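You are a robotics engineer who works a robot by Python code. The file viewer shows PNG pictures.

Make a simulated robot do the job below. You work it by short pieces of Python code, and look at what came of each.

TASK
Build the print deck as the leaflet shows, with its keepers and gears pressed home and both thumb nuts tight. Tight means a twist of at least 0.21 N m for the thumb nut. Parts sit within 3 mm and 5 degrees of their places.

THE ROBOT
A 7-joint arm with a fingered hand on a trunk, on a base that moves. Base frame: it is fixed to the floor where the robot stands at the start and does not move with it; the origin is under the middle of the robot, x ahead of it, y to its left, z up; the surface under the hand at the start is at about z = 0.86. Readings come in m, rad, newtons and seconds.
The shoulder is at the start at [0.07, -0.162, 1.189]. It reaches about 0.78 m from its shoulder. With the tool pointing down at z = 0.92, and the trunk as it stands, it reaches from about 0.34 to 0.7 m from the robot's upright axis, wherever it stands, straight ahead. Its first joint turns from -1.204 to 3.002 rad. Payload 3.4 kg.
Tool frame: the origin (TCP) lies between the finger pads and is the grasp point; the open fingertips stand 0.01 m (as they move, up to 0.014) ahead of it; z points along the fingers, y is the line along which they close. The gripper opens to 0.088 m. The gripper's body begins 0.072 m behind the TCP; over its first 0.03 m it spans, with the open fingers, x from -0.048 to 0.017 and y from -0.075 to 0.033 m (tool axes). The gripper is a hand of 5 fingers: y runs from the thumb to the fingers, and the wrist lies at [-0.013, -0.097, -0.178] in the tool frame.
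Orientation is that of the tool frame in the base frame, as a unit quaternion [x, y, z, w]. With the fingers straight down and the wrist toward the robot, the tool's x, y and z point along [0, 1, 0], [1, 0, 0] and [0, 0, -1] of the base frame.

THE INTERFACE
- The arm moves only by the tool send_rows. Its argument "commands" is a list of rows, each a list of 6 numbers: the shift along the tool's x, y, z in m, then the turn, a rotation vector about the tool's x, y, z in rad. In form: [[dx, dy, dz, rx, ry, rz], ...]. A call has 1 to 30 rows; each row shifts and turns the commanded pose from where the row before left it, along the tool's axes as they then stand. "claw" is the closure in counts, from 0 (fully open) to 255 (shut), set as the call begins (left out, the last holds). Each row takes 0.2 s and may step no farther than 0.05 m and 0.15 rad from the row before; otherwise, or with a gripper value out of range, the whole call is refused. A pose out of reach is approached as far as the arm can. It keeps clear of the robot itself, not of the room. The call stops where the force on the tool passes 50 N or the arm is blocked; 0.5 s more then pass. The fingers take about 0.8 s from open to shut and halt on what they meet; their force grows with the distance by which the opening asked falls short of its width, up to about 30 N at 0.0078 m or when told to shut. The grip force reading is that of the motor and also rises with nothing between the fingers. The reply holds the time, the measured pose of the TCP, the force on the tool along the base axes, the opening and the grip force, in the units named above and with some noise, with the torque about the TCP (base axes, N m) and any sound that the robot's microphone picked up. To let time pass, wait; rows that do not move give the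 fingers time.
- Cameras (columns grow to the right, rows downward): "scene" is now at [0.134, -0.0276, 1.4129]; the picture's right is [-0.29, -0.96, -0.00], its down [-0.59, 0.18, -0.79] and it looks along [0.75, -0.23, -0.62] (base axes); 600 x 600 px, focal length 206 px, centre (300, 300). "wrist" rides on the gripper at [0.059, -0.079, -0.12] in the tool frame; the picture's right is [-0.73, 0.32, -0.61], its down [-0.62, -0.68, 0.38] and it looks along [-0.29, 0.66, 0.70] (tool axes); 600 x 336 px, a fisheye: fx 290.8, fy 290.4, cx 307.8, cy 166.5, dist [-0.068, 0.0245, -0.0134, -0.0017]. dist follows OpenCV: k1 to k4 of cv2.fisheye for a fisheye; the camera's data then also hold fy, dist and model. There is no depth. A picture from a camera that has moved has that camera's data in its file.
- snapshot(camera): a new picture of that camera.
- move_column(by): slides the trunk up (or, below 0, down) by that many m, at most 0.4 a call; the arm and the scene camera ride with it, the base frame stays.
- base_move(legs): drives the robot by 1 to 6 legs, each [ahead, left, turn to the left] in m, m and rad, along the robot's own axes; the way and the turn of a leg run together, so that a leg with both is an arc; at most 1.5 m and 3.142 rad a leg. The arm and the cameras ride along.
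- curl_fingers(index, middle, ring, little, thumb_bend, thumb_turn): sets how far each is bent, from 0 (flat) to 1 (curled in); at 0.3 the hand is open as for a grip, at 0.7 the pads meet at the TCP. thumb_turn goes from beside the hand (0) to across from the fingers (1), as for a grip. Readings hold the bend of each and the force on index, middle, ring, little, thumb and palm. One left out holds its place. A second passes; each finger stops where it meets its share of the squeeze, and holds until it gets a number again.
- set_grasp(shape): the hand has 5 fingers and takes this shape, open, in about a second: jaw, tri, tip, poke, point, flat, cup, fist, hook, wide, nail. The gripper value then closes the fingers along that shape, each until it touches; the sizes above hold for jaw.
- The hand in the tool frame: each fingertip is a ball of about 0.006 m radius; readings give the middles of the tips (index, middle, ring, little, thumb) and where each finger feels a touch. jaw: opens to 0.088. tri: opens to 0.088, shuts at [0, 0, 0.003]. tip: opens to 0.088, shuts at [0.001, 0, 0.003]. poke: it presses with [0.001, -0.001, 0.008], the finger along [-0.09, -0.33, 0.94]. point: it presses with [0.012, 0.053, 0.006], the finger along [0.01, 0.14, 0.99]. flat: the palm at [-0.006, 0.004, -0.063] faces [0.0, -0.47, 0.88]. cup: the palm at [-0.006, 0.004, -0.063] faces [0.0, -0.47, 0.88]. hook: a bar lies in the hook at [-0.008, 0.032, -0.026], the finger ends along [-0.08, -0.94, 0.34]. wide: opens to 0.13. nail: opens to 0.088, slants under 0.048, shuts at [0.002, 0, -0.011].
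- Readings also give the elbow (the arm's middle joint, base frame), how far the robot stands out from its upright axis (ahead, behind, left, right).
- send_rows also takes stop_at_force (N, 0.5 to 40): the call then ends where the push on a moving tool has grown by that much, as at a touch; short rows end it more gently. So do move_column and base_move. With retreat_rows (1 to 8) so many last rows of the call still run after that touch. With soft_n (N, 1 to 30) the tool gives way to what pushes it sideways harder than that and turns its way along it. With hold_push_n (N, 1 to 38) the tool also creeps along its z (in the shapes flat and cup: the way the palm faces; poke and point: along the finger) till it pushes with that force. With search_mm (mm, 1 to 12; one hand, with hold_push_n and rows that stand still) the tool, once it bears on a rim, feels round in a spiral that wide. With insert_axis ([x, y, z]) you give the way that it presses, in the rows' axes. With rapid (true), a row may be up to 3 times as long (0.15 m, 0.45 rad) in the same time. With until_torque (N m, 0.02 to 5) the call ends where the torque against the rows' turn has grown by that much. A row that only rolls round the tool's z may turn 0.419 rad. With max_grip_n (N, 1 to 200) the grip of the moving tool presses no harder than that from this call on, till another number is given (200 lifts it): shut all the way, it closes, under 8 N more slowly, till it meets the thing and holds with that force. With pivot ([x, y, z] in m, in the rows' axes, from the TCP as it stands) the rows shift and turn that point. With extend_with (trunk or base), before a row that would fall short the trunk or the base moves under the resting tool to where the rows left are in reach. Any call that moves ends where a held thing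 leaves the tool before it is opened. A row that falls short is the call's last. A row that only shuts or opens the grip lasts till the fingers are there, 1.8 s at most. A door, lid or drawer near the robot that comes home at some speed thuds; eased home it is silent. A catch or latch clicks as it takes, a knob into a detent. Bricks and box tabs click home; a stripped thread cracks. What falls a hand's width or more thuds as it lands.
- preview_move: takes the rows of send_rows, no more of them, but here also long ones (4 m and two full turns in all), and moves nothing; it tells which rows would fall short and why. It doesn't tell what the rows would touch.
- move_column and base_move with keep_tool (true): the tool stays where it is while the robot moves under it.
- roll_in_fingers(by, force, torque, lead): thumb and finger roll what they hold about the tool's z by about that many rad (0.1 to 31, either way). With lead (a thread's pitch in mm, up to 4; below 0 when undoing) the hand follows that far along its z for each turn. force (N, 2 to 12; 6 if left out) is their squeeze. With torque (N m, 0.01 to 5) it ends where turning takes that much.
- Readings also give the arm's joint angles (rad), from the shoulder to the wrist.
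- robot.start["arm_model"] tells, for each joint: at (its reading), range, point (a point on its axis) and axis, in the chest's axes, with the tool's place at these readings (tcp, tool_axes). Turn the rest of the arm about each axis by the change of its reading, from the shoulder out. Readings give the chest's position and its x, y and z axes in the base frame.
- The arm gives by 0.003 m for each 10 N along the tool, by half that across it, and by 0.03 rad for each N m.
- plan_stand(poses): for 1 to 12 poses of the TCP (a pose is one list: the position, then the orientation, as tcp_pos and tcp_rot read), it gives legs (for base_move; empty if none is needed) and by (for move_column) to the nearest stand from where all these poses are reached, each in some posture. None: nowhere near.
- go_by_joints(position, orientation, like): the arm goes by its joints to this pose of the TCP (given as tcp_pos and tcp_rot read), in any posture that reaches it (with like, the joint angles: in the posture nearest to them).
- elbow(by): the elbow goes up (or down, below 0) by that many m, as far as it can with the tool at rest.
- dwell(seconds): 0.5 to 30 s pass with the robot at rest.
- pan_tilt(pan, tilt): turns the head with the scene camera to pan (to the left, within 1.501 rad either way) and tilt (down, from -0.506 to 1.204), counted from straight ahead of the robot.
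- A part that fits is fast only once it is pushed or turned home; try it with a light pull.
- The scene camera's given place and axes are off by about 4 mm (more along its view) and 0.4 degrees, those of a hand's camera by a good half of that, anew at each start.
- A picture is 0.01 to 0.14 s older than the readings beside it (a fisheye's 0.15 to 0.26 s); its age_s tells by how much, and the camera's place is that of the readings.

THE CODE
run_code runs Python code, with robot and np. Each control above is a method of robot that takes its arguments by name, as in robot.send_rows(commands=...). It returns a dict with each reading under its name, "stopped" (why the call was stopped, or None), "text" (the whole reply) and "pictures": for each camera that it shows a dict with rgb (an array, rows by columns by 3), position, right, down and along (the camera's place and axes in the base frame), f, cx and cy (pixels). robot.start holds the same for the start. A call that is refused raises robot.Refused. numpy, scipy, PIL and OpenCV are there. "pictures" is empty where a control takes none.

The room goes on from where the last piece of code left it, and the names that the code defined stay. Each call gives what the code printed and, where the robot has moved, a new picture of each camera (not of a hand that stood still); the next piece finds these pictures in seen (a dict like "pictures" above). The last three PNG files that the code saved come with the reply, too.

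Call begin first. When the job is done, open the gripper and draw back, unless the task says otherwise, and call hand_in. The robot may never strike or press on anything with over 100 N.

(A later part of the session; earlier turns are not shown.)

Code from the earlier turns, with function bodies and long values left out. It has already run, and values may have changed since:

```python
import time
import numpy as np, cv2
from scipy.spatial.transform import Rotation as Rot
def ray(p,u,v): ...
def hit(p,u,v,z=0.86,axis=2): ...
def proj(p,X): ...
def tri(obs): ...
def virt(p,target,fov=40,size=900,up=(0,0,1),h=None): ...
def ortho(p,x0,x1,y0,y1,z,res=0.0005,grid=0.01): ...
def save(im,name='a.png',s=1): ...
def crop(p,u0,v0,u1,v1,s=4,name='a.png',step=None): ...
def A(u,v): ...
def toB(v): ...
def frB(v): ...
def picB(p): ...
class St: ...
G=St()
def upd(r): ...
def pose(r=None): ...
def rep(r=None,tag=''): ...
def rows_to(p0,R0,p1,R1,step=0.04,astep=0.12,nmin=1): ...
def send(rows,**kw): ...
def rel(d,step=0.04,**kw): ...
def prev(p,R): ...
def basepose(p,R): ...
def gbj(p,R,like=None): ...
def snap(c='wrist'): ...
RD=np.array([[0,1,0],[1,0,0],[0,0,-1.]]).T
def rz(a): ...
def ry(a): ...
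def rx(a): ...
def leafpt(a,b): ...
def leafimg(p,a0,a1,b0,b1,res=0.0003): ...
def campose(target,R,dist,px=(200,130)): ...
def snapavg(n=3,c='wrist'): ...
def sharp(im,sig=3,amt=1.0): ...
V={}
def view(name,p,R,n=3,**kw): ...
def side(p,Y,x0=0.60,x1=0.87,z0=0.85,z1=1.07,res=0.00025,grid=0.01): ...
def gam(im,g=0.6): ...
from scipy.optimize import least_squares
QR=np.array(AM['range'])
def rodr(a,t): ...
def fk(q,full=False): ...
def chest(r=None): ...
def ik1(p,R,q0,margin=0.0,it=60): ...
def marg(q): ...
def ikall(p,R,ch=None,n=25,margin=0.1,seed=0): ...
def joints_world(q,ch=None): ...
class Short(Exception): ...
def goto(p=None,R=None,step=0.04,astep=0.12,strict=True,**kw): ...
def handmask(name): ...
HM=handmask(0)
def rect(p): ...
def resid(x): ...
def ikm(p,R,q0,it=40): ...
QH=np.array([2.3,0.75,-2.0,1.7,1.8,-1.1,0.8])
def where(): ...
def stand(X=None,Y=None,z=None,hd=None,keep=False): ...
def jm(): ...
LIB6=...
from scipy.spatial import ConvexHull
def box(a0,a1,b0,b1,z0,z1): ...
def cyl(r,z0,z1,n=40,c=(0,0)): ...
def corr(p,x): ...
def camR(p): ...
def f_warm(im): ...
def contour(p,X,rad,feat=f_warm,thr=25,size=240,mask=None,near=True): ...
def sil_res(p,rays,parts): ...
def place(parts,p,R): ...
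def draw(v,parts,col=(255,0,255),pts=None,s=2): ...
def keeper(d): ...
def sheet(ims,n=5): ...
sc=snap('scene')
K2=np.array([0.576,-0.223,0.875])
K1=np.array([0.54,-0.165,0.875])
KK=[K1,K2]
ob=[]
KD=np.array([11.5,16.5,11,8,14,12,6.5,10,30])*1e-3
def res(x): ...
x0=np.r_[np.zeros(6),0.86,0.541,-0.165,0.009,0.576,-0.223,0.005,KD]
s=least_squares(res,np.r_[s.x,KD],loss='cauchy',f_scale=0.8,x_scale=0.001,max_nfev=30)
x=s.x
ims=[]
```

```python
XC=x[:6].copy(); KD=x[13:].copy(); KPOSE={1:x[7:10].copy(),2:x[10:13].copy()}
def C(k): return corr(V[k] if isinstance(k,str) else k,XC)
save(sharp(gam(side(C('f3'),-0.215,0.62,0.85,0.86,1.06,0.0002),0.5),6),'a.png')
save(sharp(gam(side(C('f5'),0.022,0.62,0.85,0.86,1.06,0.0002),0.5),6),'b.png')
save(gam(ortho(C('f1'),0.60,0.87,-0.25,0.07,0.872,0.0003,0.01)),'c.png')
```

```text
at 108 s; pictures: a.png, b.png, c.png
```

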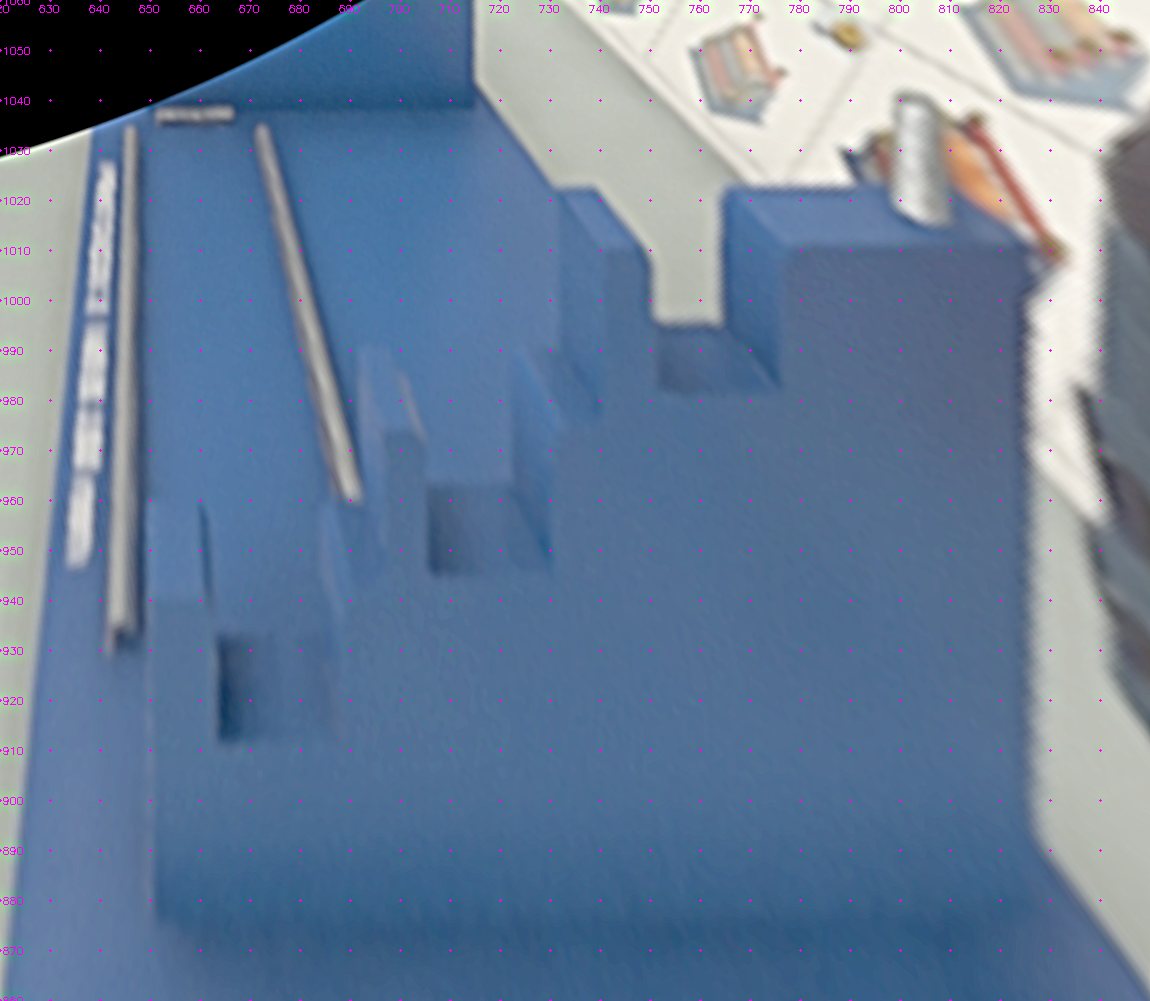

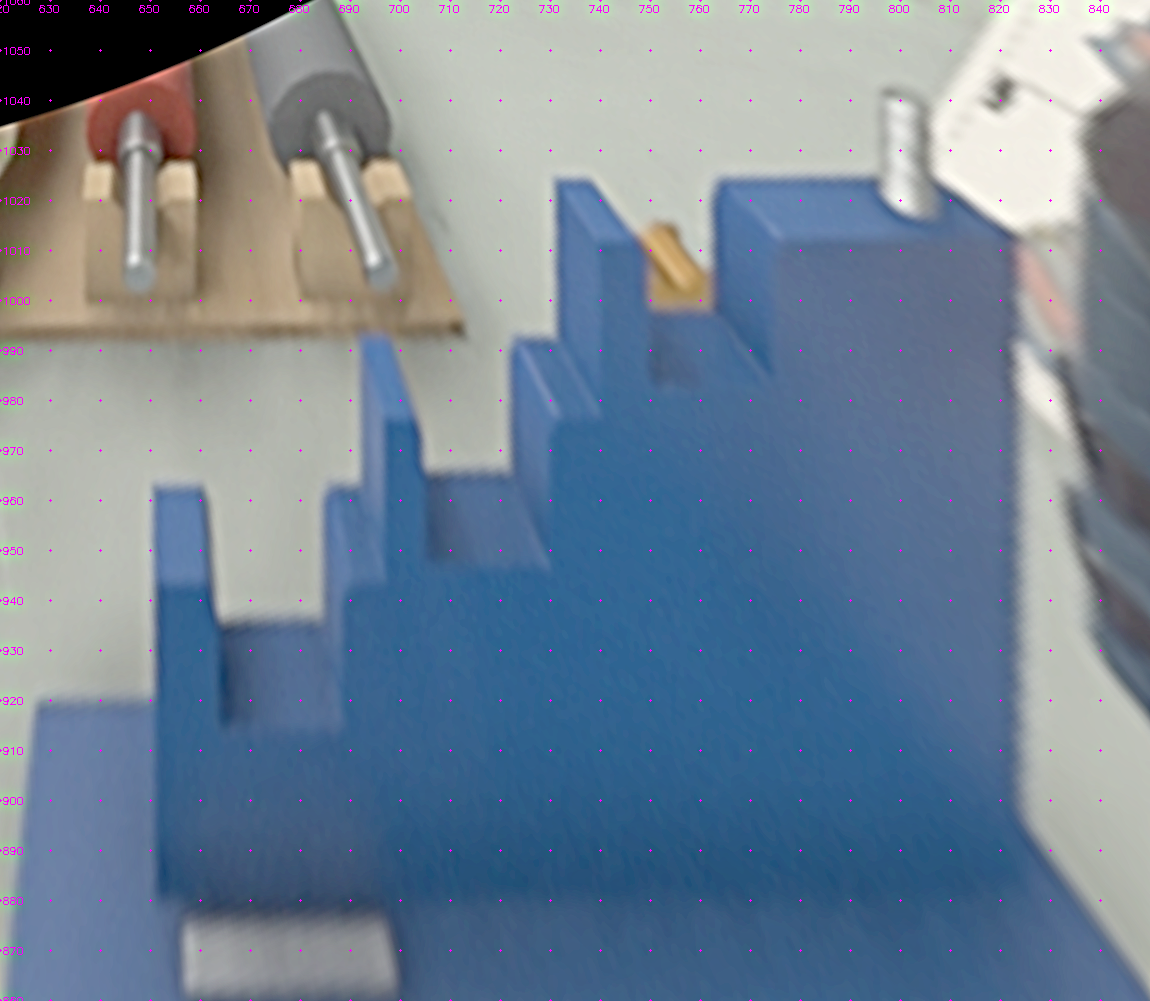

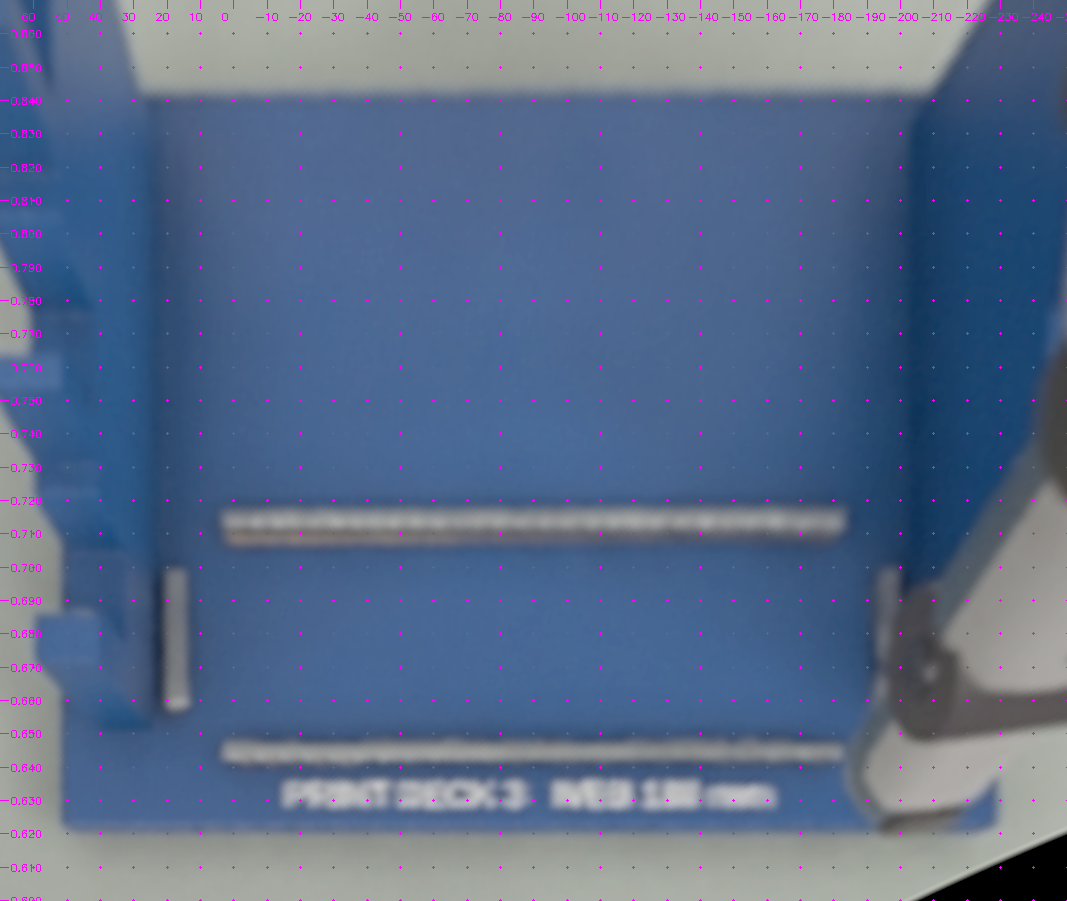

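```python
LIB7=r'''
def rays_of(p,uv):
    xd=(uv[:,0]-p['cx'])/p['f']; yd=(uv[:,1]-p['cy'])/p['fy']; td=np.hypot(xd,yd); t=td.copy(); k=p['dist']
    for _ in range(10):
        t2=t*t; t-=(t*(1+k[0]*t2+k[1]*t2**2+k[2]*t2**3+k[3]*t2**4)-td)/(1+3*k[0]*t2+5*k[1]*t2**2+7*k[2]*t2**3+9*k[3]*t2**4)
    s=np.sin(t)/np.maximum(td,1e-9); return np.c_[xd*s,yd*s,np.cos(t)]
def outline(p,feat,thr,mask,step=8,minarea=1500):
    s=4; m=cv2.resize(cv2.GaussianBlur(feat(p['rgb']),(0,0),0.5),None,fx=s,fy=s,interpolation=cv2.INTER_CUBIC)
    k=cv2.getStructuringElement(cv2.MORPH_ELLIPSE,(21,21)); mx=cv2.dilate(m,k); mn=cv2.erode(m,k)
    b=np.where(mx-mn>thr*1.2,m>(mx+mn)/2,m>thr)&(mx>thr)|(mn>thr*0.8)
    cs=[c[:,0,:] for c in cv2.findContours(b.astype(np.uint8),cv2.RETR_EXTERNAL,cv2.CHAIN_APPROX_NONE)[0] if cv2.contourArea(c)>minarea*s*s]
    if not cs: return np.zeros((0,2))
    c=np.vstack(cs)[::step]; uv=(c+0.5)/s-0.5; ii=np.clip(uv.round().astype(int),0,[599,335])
    return uv[mask[ii[:,1],ii[:,0]]>0]
def f_blue(im): im=im.astype(np.float32); return im[...,2]-im[...,0]
FN='X Y yaw S t x1 x2 x3 w z1 z2 z3 dep xf xs1 xs2 xr bx0 bx1 by bz'.split()
def frame(v):
    X,Y,yaw,S,t,x1,x2,x3,w,z1,z2,z3,dep,xf,xs1,xs2,xr,bx0,bx1,by,bz=v
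    P=[box(bx0,bx1,-by,by,0.86,bz)]
    for s in (1,-1):
        a,b=s*S-t/2,s*S+t/2
        for (xa,xb,xc,z) in ((xf,xs1,x1,z1),(xs1,xs2,x2,z2),(xs2,xr,x3,z3)):
            P+=[box(xa,xc-w/2,a,b,0.87,z),box(xc+w/2,xb if xb==xr else xb+0.004,a,b,0.87,z),box(xa,xb,a,b,0.87,z-dep)]
    return place([p-[0.72,0,0] for p in P],np.array([X,Y,0]),rz(yaw*1000))
'''
open('lib7.py','w').write(LIB7); exec(LIB7)
HMo=np.ones((336,600),np.uint8); cv2.fillPoly(HMo,[np.array([(312,150),(380,103),(420,100),(600,130),(600,336),(240,336),(243,295),(300,255),(325,215),(312,175)])],0)
yy,xx=np.mgrid[:336,:600]; HMo[np.hypot(xx-307.8,yy-166.5)>288]=0; HMo[:3]=0; HMo[-3:]=0
fo={k:outline(V[k],f_blue,35,HMo if k in('f1','f2','f3','f4','f5','k1','k2','k3') else HM) for k in V}
F0=np.array([0.72,-0.089,0,0.120,0.016,0.6755,0.718,0.7635,0.025,0.941,0.975,1.011,0.029,0.651,0.697,0.741,0.825,0.621,0.842,0.14,0.872])
fr_={k:rays_of(V[k],fo[k]) for k in fo if len(fo[k])>30}
def resF(v,xc=None):
    v=v.copy(); v[0]=0.72
    P=frame(v); return np.concatenate([sil_res(corr(V[k],XC if xc is None else xc),fr_[k],P) for k in fr_])
t=time.time()
s=least_squares(lambda v:np.r_[resF(v),(v-F0)/0.003],F0,loss='cauchy',f_scale=1.0,x_scale=0.001,max_nfev=15)
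FV=s.x.copy(); print(dict(zip(FN,np.round(FV*1000,1).tolist())),np.median(np.abs(s.fun)),time.time()-t)
def wire(p,parts,s=2,col=(255,0,255),g=0.6,im=None):
    im=cv2.resize(gam(p['rgb'],g),None,fx=s,fy=s,interpolation=cv2.INTER_CUBIC) if im is None else im
    for P in parts:
        E=[(0,1),(2,3),(4,5),(6,7),(0,2),(1,3),(4,6),(5,7),(0,4),(1,5),(2,6),(3,7)] if len(P)==8 else [(i,i+1) for i in range(len(P)-1)]
        for i,j in E:
            w=(proj(p,np.linspace(P[i],P[j],12 if len(P)==8 else 2))+0.5)*s-0.5
            cv2.polylines(im,[(w*16).astype(np.int32)],False,col,1,cv2.LINE_AA,4)
    return im
for k in fr_:
    e=sil_res(C(k),fr_[k],frame(FV)); print(k,len(e),np.round(np.percentile(e,[25,50,75]),2))
save(np.vstack([wire(C(k),frame(FV),2.5)[:600,:1100] for k in ('f3','f5')]),'a.png')
```

```text
{'X': 720.0, 'Y': -88.1, 'yaw': 0.2, 'S': 120.1, 't': 14.0, 'x1': 675.8, 'x2': 717.8, 'x3': 763.1, 'w': 27.0, 'z1': 940.9, 'z2': 974.1, 'z3': 1010.1, 'dep': 29.9, 'xf': 650.8, 'xs1': 697.7, 'xs2': 741.7, 'xr': 827.3, 'bx0': 625.0, 'bx1': 840.2, 'by': 139.3, 'bz': 874.3} 1.8238747545568663 10.259639501571655
f1 448 [-16.04  -0.04   0.54]
f2 392 [-0.78 -0.16  0.47]
f3 302 [-3.29 -0.17  2.51]
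f4 469 [-0.49  0.01  0.86]
f5 747 [-31.05  -4.91   0.58]
k1 619 [-34.29  -1.61  -0.11]
k2 266 [-11.26  -0.14   0.59]
k3 332 [-49.94  -0.54  -0.02]
k4 509 [-11.61  -3.14  -0.61]
k5 44 [-2.28 -2.11 -1.83]
k6 582 [-21.15  -2.74  -0.35]
at 108 s; pictures: a.png
```

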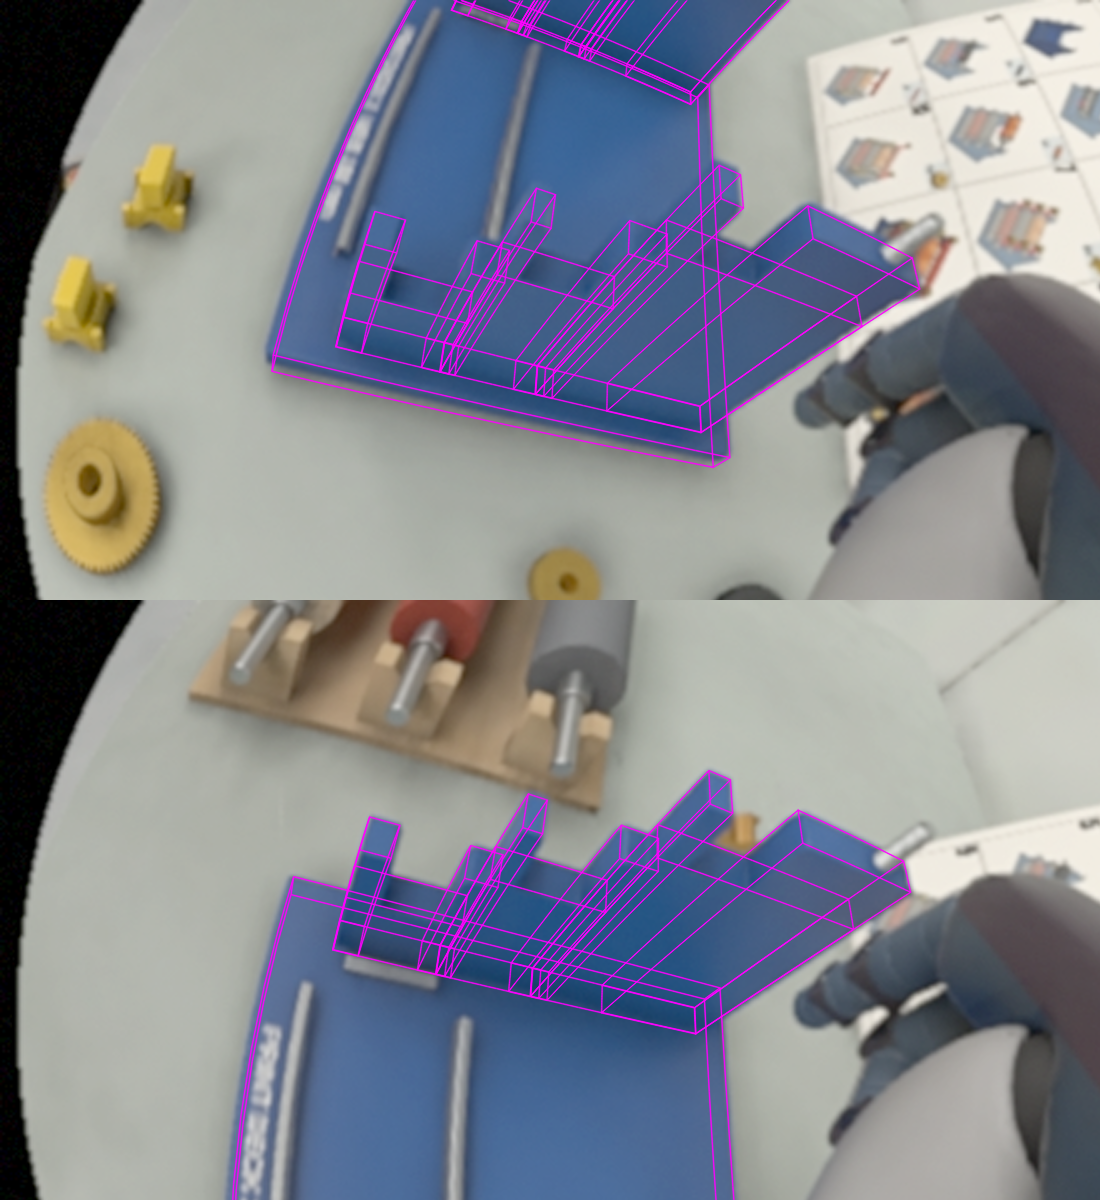

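```python
def home(p=None,R=None):
    x,y,h,z=where()
    if p is None: p=np.array([x,y,0])+rz(h)@np.array([0.5,-0.2,0])+[0,0,1.12]
    if R is None: R=rz(h)@RD
    c,Cc=chest(); q,m=ikm(Cc.T@(np.array(p)-c),Cc.T@R,QH)
    return gbj(p,R,like=q)
goto([0.53,-0.18,1.12]); r=home(); rep(); jm()
stand(0.15,-0.42); jm()
robot.pan_tilt(pan=-0.9,tilt=0.6); s1=snap('scene'); save(s1,'a.png',1.4)
upd(robot.pan_tilt(pan=0.0,tilt=0.75))
```

```text
t=113 p [ 0.5551 -0.1646  1.1197] F [ 0.5 -0.7  0. ] T [0.01 0.   0.  ] w 0.006 ff [0.0, 0.0, 0.0, 0.0, 0.0, 0.0] stop: None 
q [ 1.801  1.056 -1.92   2.103  0.981 -1.105  1.23 ] margin 0.31 stand [ 0.055  0.039 -0.286  1.316]
q [ 1.801  1.056 -1.92   2.103  0.981 -1.105  1.23 ] margin 0.31 stand [ 0.15  -0.418  0.115  1.315]
at 120 s; pictures: scene, wrist, a.png
```

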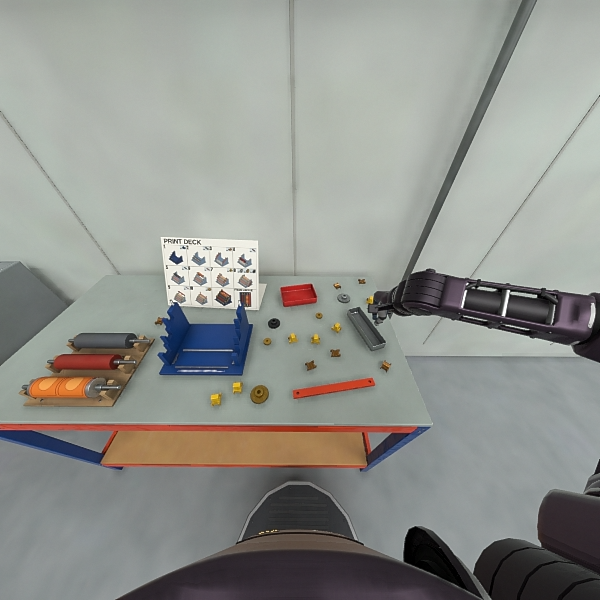

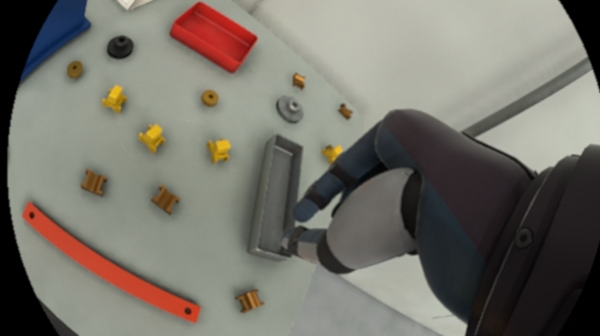

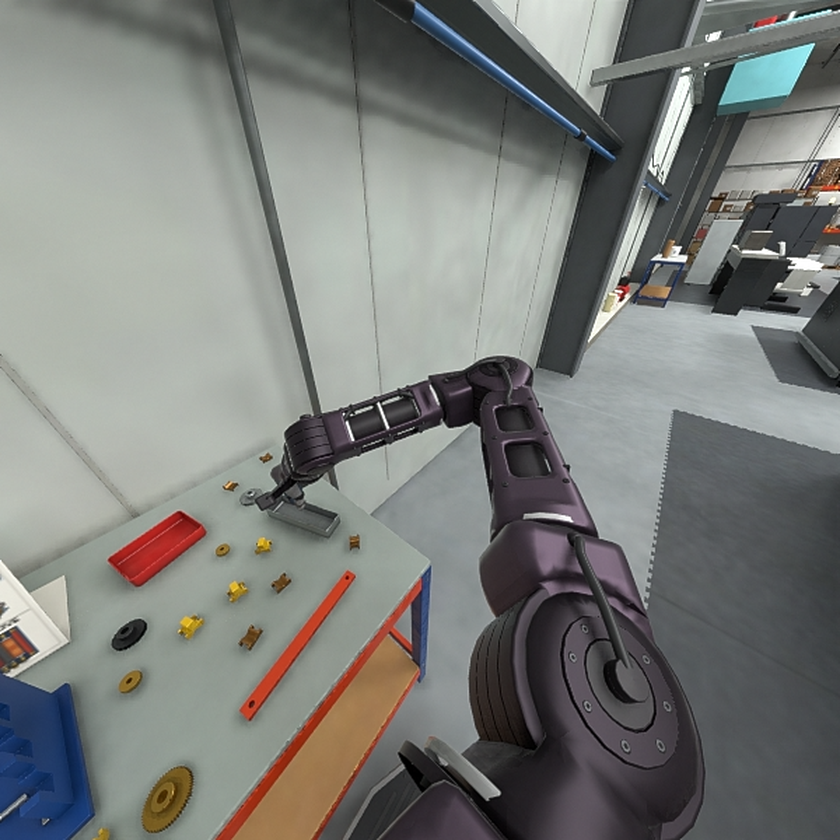

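```python
sc=picB(seen['scene']); print('wall',hit(sc,500,357,0.0),hit(sc,420,356,0.0))
w=C(picB(seen['wrist'])); save(ortho(w,0.5,1.2,-0.85,-0.25,0.868,0.0007,0.05),'c.png')
stand(0.15,-0.33)
goto([0.68,-0.56,1.03],RD)
view('s1',[0.685,-0.57,0.925],RD); jm()
view('s2',[0.70,-0.55,0.925],rz(65)@RD); jm()
R=rz(20)@ry(-35)@RD
view('s3',[0.68,-0.565,0.915],R); jm()
view('s4',[0.64,-0.49,0.915],R); jm()
view('s5',[0.655,-0.49,0.925],RD); jm()
goto([0.68,-0.56,1.03],RD)
SA=np.array([0.705,-0.55,0.866]); SB=np.array([0.657,-0.46,0.866])
save(sheet([virt(C(k),X,20,450)['rgb'] for k,X in (('s1',SA),('s2',SA),('s3',SA),('s2',SB),('s4',SB),('s5',SB))],3),'a.png')
```

```text
wall [ 1.2193 -2.1016  0.    ] [ 1.2307 -1.4348  0.    ]
q [ 1.288  0.935 -1.923  1.667  0.552 -0.707  1.354] margin 0.64 stand [ 0.155 -0.331  0.     1.314]
q [ 1.155  0.789 -1.632  1.105  2.128 -0.75  -1.199] margin 0.66 stand [ 0.155 -0.331  0.     1.316]
q [ 0.225  0.897 -0.745  1.571  2.115  0.122 -1.216] margin 0.75 stand [ 0.155 -0.331  0.     1.316]
q [ 0.286  0.92  -1.009  1.803  2.306  0.44  -1.401] margin 0.56 stand [ 0.155 -0.331  0.     1.308]
!! short [-0.0085 -0.0025 -0.007 ] 0.338 ['out of reach, approached as far as the arm can: row 4 (row 4: joint 3, 5 at its end (1 is at the shoulder); short by 0.003 m and 0.07 rad)'] [1.525, 0.691, -2.548, 1.899, 2.862, 0.927, -0.798]
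Traceback (most recent call last):
  File "code27", line 11, in <module>
    view('s5',[0.655,-0.49,0.925],RD); jm()
    ~~~~^^^^^^^^^^^^^^^^^^^^^^^^^^^^^
  File "code11", line 7, in view
    r=goto(p,R,**kw); V[name]=snapavg(n); V[name]['tp'],V[name]['tR']=pose(); return r
Short
at 135 s; pictures: scene, wrist, c.png
```

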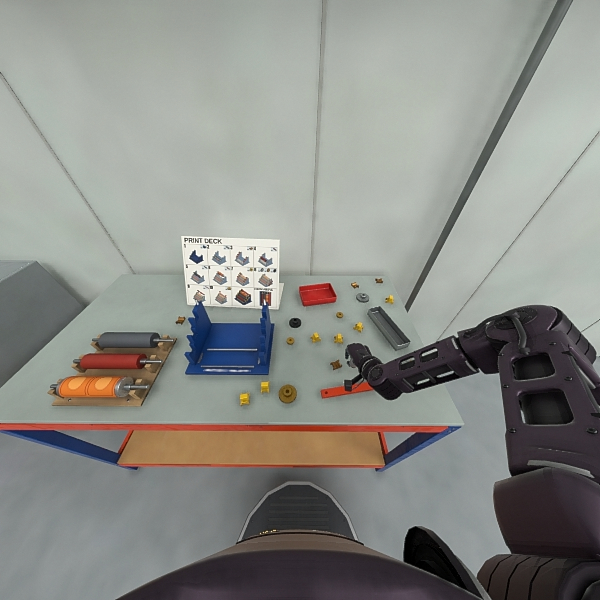

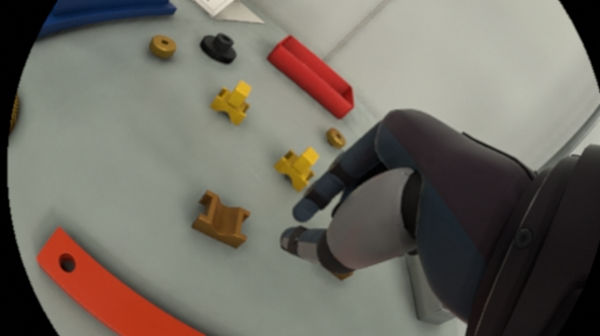

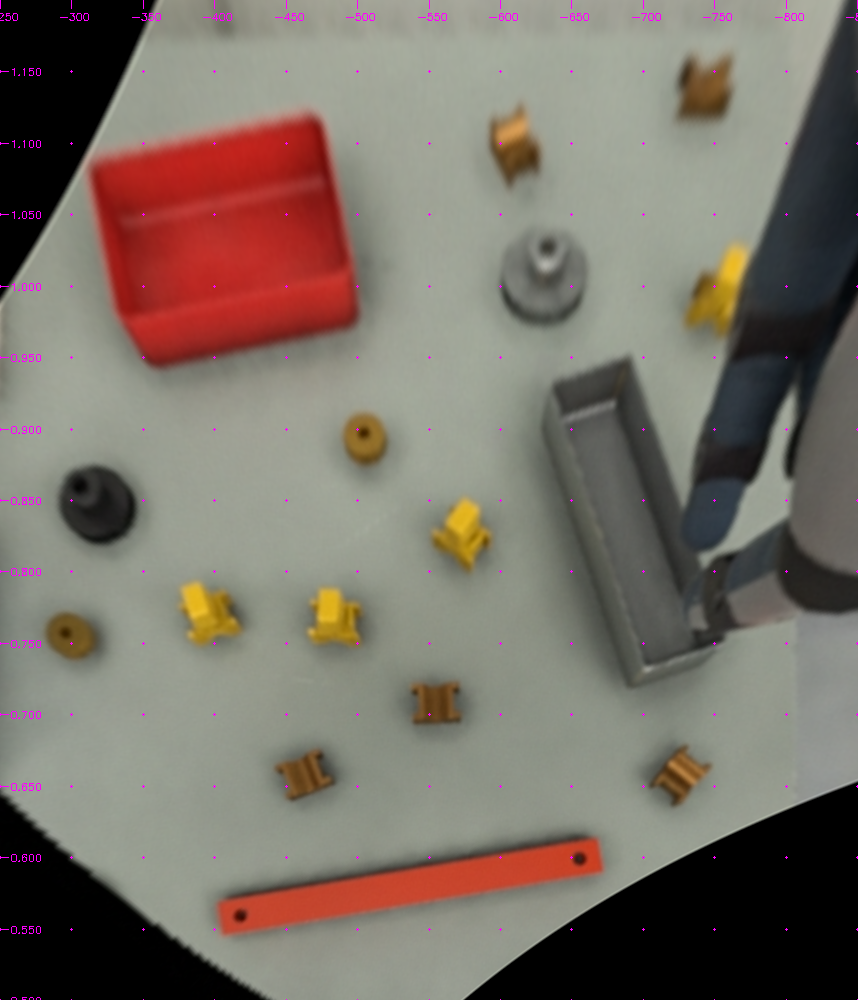

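```python
upd(robot.dwell(seconds=0.5)); V['s5']=snapavg()
stand(z=1.43); rep()
home(); jm(); stand(z=1.31)
SA=np.array([0.707,-0.555,0.866]); SB=np.array([0.658,-0.463,0.866])
save(sheet([sharp(gam(virt(C(k),X,20,450)['rgb'],0.7),6) for k,X in (('s1',SA),('s2',SA),('s3',SA),('s2',SB),('s4',SB),('s5',SB))],3),'a.png')
```

```text
t=138 p [ 0.6473 -0.4909  1.0376] F [-1.1 -0.4 -0.2] T [-0.02 -0.01 -0.03] w 0.006 ff [0.0, 0.0, 0.1, 0.0, 0.0, 0.1] stop: None 
q [ 1.405  1.002 -1.833  1.988  0.648 -0.995  1.339] margin 0.42 stand [ 0.155 -0.331  0.     1.427]
at 143 s; pictures: scene, wrist, a.png
```

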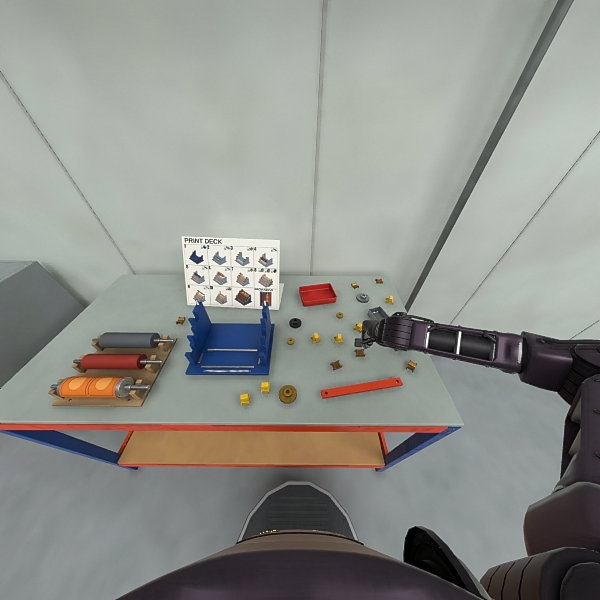

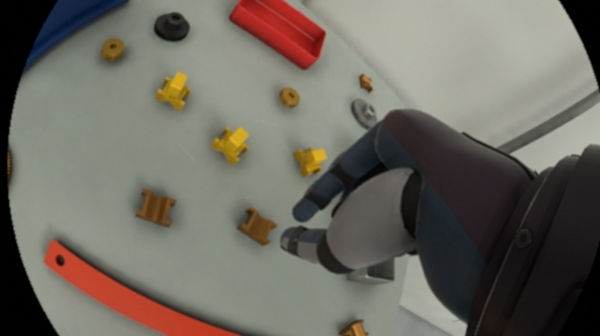

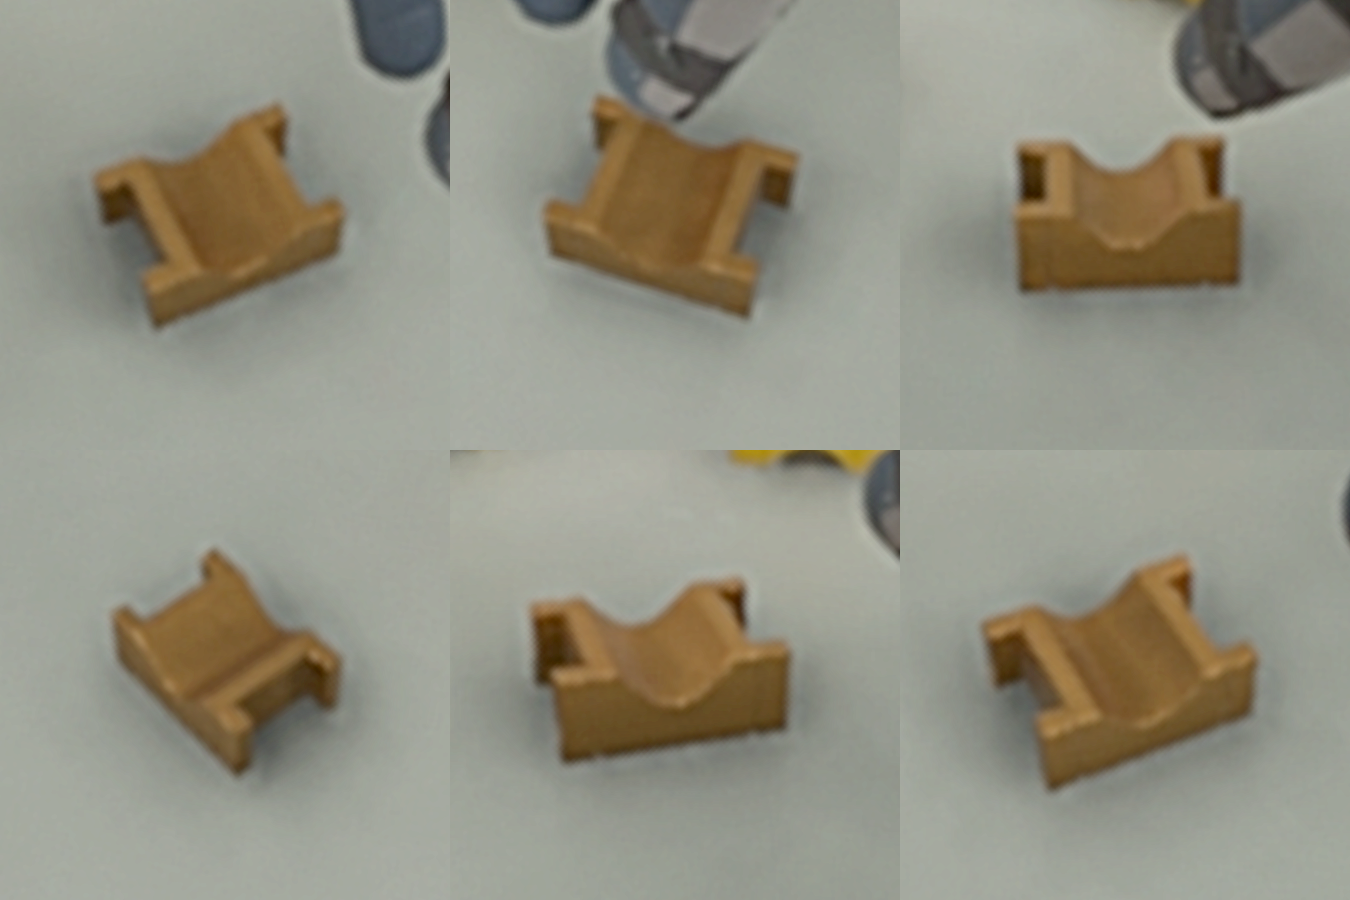

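```python
def shell(d):
    wa,ea,B,bi,h,g0,gt,gb=d
    P=[box(-wa,wa,-B,B,0,g0)]
    for s in (1,-1):
        P.append(np.array([[s*a,b,z] for a,z in ((gb,g0),(gt,h),(wa,h),(wa,g0)) for b in (-B,B)]))
        for t in (1,-1): P.append(box(s*wa,s*ea,t*bi,t*B,0,h))
    return P
SD0=np.array([12.4,16.8,11.8,8.8,14,7,8,2])*1e-3
so=[]
for j,ks in ((0,('s1','s2','s3')),(1,('s1','s2','s4','s5'))):
    for k in ks:
        c,v=contour(V[k],(SA,SB)[j],0.03,thr=22); so.append((j,k,c,v))
def res(x):
    out=[]
    for j,k,c,v in ob:
        out.append(sil_res(corr(V[k],x[:6]),c,place(keeper(KD),np.r_[x[7+3*j:9+3*j],x[6]],rz(x[9+3*j]*1000))))
    for j,k,c,v in so:
        out.append(sil_res(corr(V[k],x[:6]),c,place(shell(x[19:]),np.r_[x[13+3*j:15+3*j],x[6]],rz(x[15+3*j]*1000))))
    return np.r_[np.concatenate(out),x[:3]/0.003,x[3:6]/0.004,(x[19:]-SD0)/0.001]
x0=np.r_[XC,0.86,KPOSE[1],KPOSE[2],0.707,-0.555,0.090,0.658,-0.463,0.110]
s=least_squares(lambda y:res(np.r_[x0[:13],y,SD0]),x0[13:],loss='soft_l1',f_scale=1,x_scale=0.001,max_nfev=20)
s=least_squares(res,np.r_[x0[:13],s.x,SD0],loss='cauchy',f_scale=0.8,x_scale=0.001,max_nfev=25)
x=s.x; print(x[:6]*1000,x[6:19],x[19:]*1000,np.median(np.abs(s.fun)))
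ims=[]
for j,k,c,v in so:
    pc=corr(V[k],x[:6]); X=(SA,SB)[j]; vv=virt(pc,X,2*np.degrees(np.arctan(0.027/np.linalg.norm(X-pc['position']))),180,up=-pc['down'])
    ims.append(draw(vv,place(shell(x[19:]),np.r_[x[13+3*j:15+3*j],x[6]],rz(x[15+3*j]*1000)),pts=proj(vv,pc['position']+c@camR(pc).T)))
save(sheet(ims,4),'a.png')
```

```text
[-1.8481 -0.6565  2.9489  0.1548  2.1158 -5.0085] [ 0.86    0.5415 -0.165   0.0096  0.579  -0.2237  0.0034  0.7089 -0.5542  0.0925  0.6585 -0.4613  0.1114] [11.2125 16.5995 11.3047  9.1804 14.5511  8.8042  9.2875  2.6202] 0.38978433362699155
at 143 s; pictures: a.png
```

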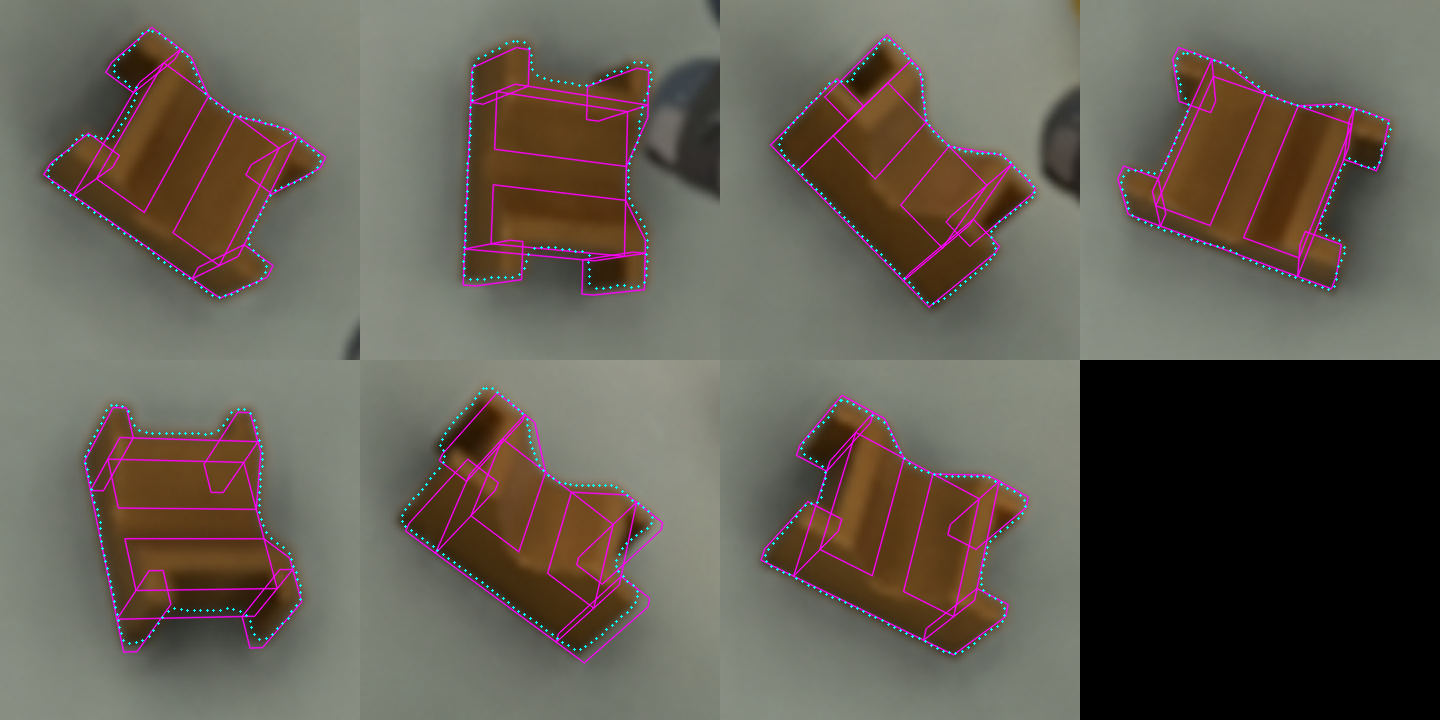

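```python
XC=x[:6].copy(); SD=np.array([11.5,16.7,11.5,8.7,14.5,8.6,9.0,2.6])*1e-3
LIB8=r'''
QR[5,1]=0.0
def tabdist(X,Y):
    dx=max(0.475-X,0,X-1.2); dy=max(-0.807-Y,0,Y-0.645); return np.hypot(dx,dy)
def evalstand(s,poses):
    X,Y,hd,z=s; c=np.array([X,Y,z]); Cc=rz(hd); m=9; q=QH; ex=0; qs=[]
    for p,R in poses:
        q,mm=ikm(Cc.T@(np.array(p)-c),Cc.T@R,q,it=30 if m==9 else 20); m=min(m,mm); qs.append(q)
        if m<0: return m,ex,qs
        el=c+Cc@fk(q,True)[2][3]; ex=max(ex,el[0])
    return m,ex,qs
def planstand(poses,s0,n=120,sig=(0.04,0.06,12,0.05),hdlim=(-40,100),seed=0):
    rg=np.random.default_rng(seed); best=np.array(s0,float)
    def sc(s):
        if tabdist(s[0],s[1])<0.285 or s[0]>0.9 or not 1.1<s[3]<1.44 or not hdlim[0]<=s[2]<=hdlim[1]: return -9
        m,ex,qs=evalstand(s,poses); return min(m,0.75)-8*max(0,ex-1.04)-0.02*np.linalg.norm((s-s0)/np.array([.1,.1,30,.1]))
    bs=sc(best)
    for i in range(n):
        s=best+rg.normal(size=4)*np.array(sig)*(1.5 if bs<0 else 1-0.7*i/n); v=sc(s)
        if v>bs: best,bs=s,v
    m,ex,qs=evalstand(best,poses); print('stand',np.round(best,3),'margin %.2f elbowX %.2f'%(m,ex)); return best
def drive(X,Y,hd=None):
    """one leg, way and turn done one after the other; checks the straight way against the bench"""
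    x0,y0,h0,z0=where(); hd=h0 if hd is None else hd
    for t in np.linspace(0,1,30): assert tabdist(x0+t*(X-x0),y0+t*(Y-y0))>0.275,'too near the bench'
    d=rz(-h0)@np.array([X-x0,Y-y0,0]); legs=[]
    if np.linalg.norm(d)>0.006: legs.append([float(d[0]),float(d[1]),0.])
    if abs(hd-h0)>1: legs.append([0.,0.,float(np.radians(hd-h0))])
    if legs:
        r=upd(robot.base_move(legs=legs))
        if r['stopped']: rep(); raise Short(r['stopped'])
def gostand(s):
    X,Y,hd,z=s; x0,y0,h0,z0=where()
    assert pose()[0][2]>1.085,'lift first'
    if z>z0+0.005: upd(robot.move_column(by=float(z-z0)))
    if all(tabdist(x0+t*(X-x0),y0+t*(Y-y0))>0.28 for t in np.linspace(0,1,30)): drive(X,Y,hd)
    else:
        drive(min(x0,X,0.17),min(y0,Y,-1.11),hd); drive(X,Y,hd)
    x0,y0,h0,_=where()
    if np.hypot(X-x0,Y-y0)>0.015: drive(X,Y,hd)
    if z<z0-0.005:
        upd(robot.move_column(by=float(z-z0),keep_tool=True))
'''
open('lib8.py','w').write(LIB8); exec(LIB8)
t=time.time()
sp=planstand([([0.83,-0.69,0.88],rz(109)@RD),([0.83,-0.69,1.10],rz(109)@RD),([0.83,-0.69,0.96],rz(70)@RD)],[0.55,-1.12,60,1.33]); print(time.time()-t)
```

```text
stand [ 0.441 -1.136 58.168  1.356] margin 0.63 elbowX 0.89
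3.505617141723633
at 143 s; pictures: none, as the robot has not moved
```

```python
goto(np.r_[pose()[0][:2],1.12]); gostand([0.47,-1.12,60,1.35]); jm(); rep()
upd(robot.set_grasp(shape='jaw')); print(G.last['fingertips'])
R=rz(109)@RD
goto([0.86,-0.69,1.10],R); 
view('p1',[0.885,-0.66,0.99],R); jm()
view('p2',[0.82,-0.70,1.0],rz(60)@RD); jm()
save(gam(ortho(C('p1'),0.69,0.97,-0.79,-0.60,0.89,0.0003,0.01)),'a.png'); save(gam(ortho(C('p2'),0.69,0.97,-0.79,-0.60,0.89,0.0003,0.01)),'b.png')
```

```text
q [ 1.639  1.068 -1.703  2.096  0.974 -1.187  1.164] margin 0.23 stand [ 0.468 -1.119 60.046  1.349]
 t=156 p [ 0.8939 -0.7822  1.1585] F [ 0.7  0.2 -0.1] T [-0.02  0.    0.  ] w 0.006 ff [0.0, 0.0, 0.0, 0.0, 0.1, 0.0] stop: None 
[[0.0056, 0.049, 0.0014], [-0.0088, 0.0453, 0.0041], [-0.0232, 0.0419, 0.0018], [-0.0371, 0.0399, -0.0122], [-0.0001, -0.049, 0.0009]]
q [ 1.211  0.607 -1.588  1.122  1.698 -0.641 -0.494] margin 0.64 stand [ 0.468 -1.119 60.046  1.352]
q [ 1.182  0.651 -1.642  1.763  0.539 -1.148  1.389] margin 0.27 stand [ 0.468 -1.119 60.046  1.349]
at 164 s; pictures: scene, wrist, a.png, b.png
```

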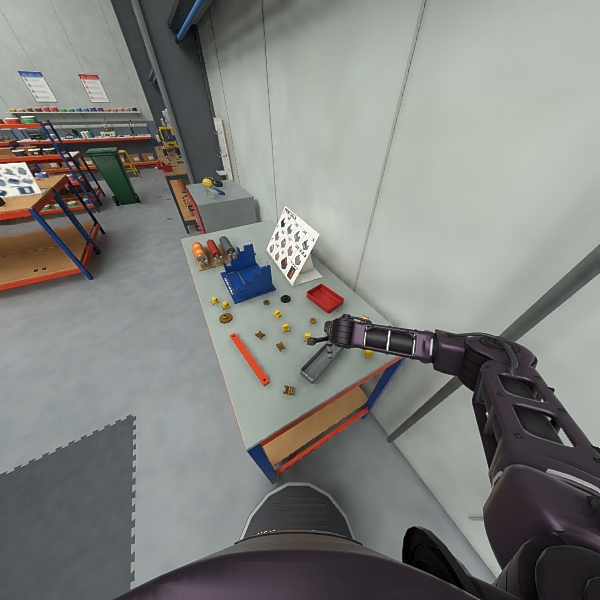

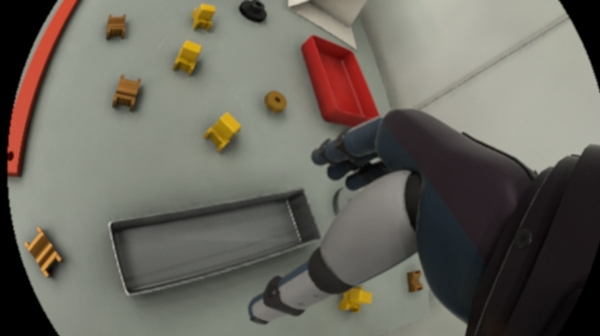

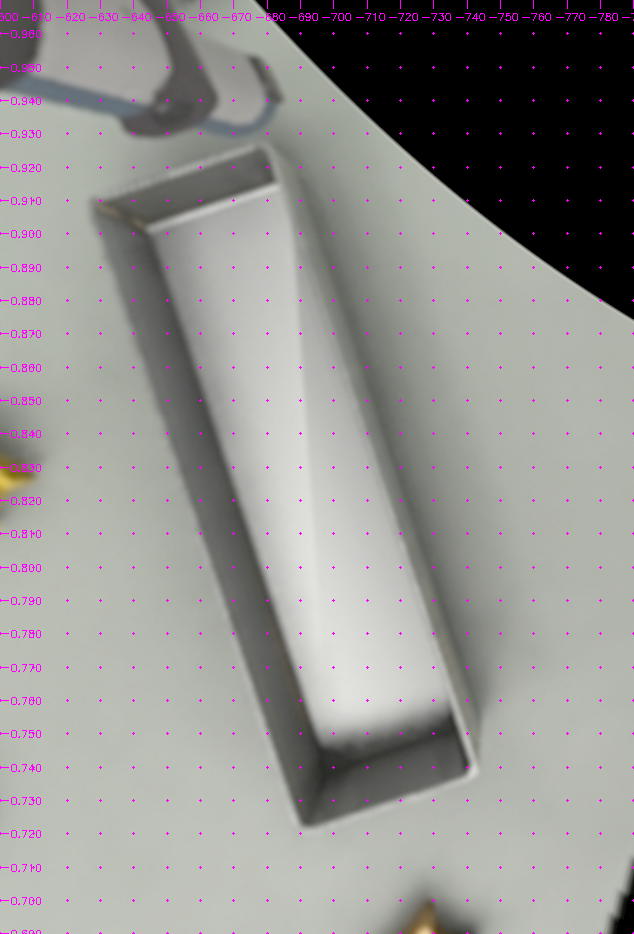

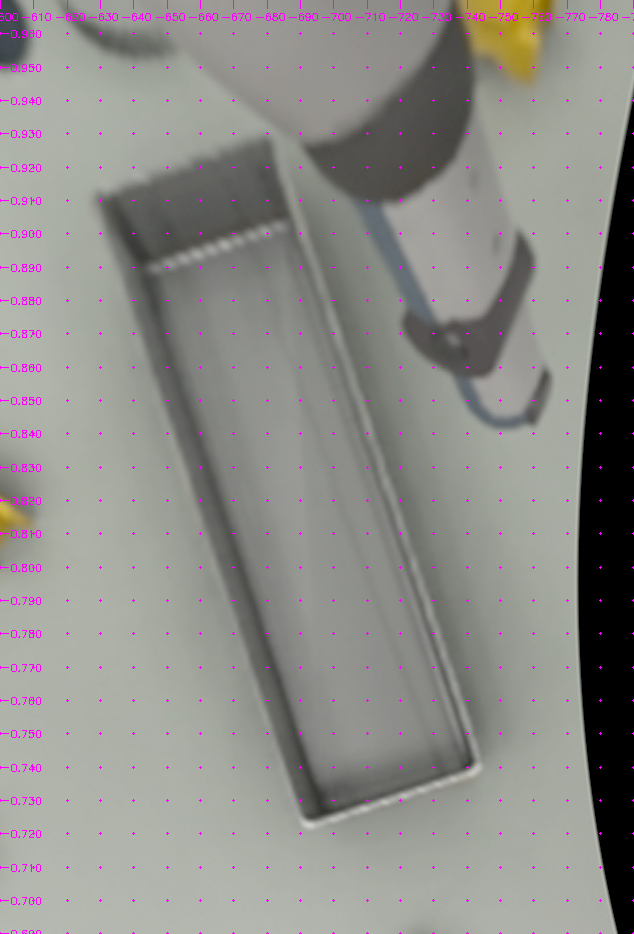

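```python
ims=[sharp(gam(ortho(C(k),0.615,0.735,-0.225,0.045,0.881,0.00022,0.01),0.7),5) for k in ('f2','f4','f5')]
save(np.vstack(ims),'a.png')
```

```text
at 164 s; pictures: a.png
```

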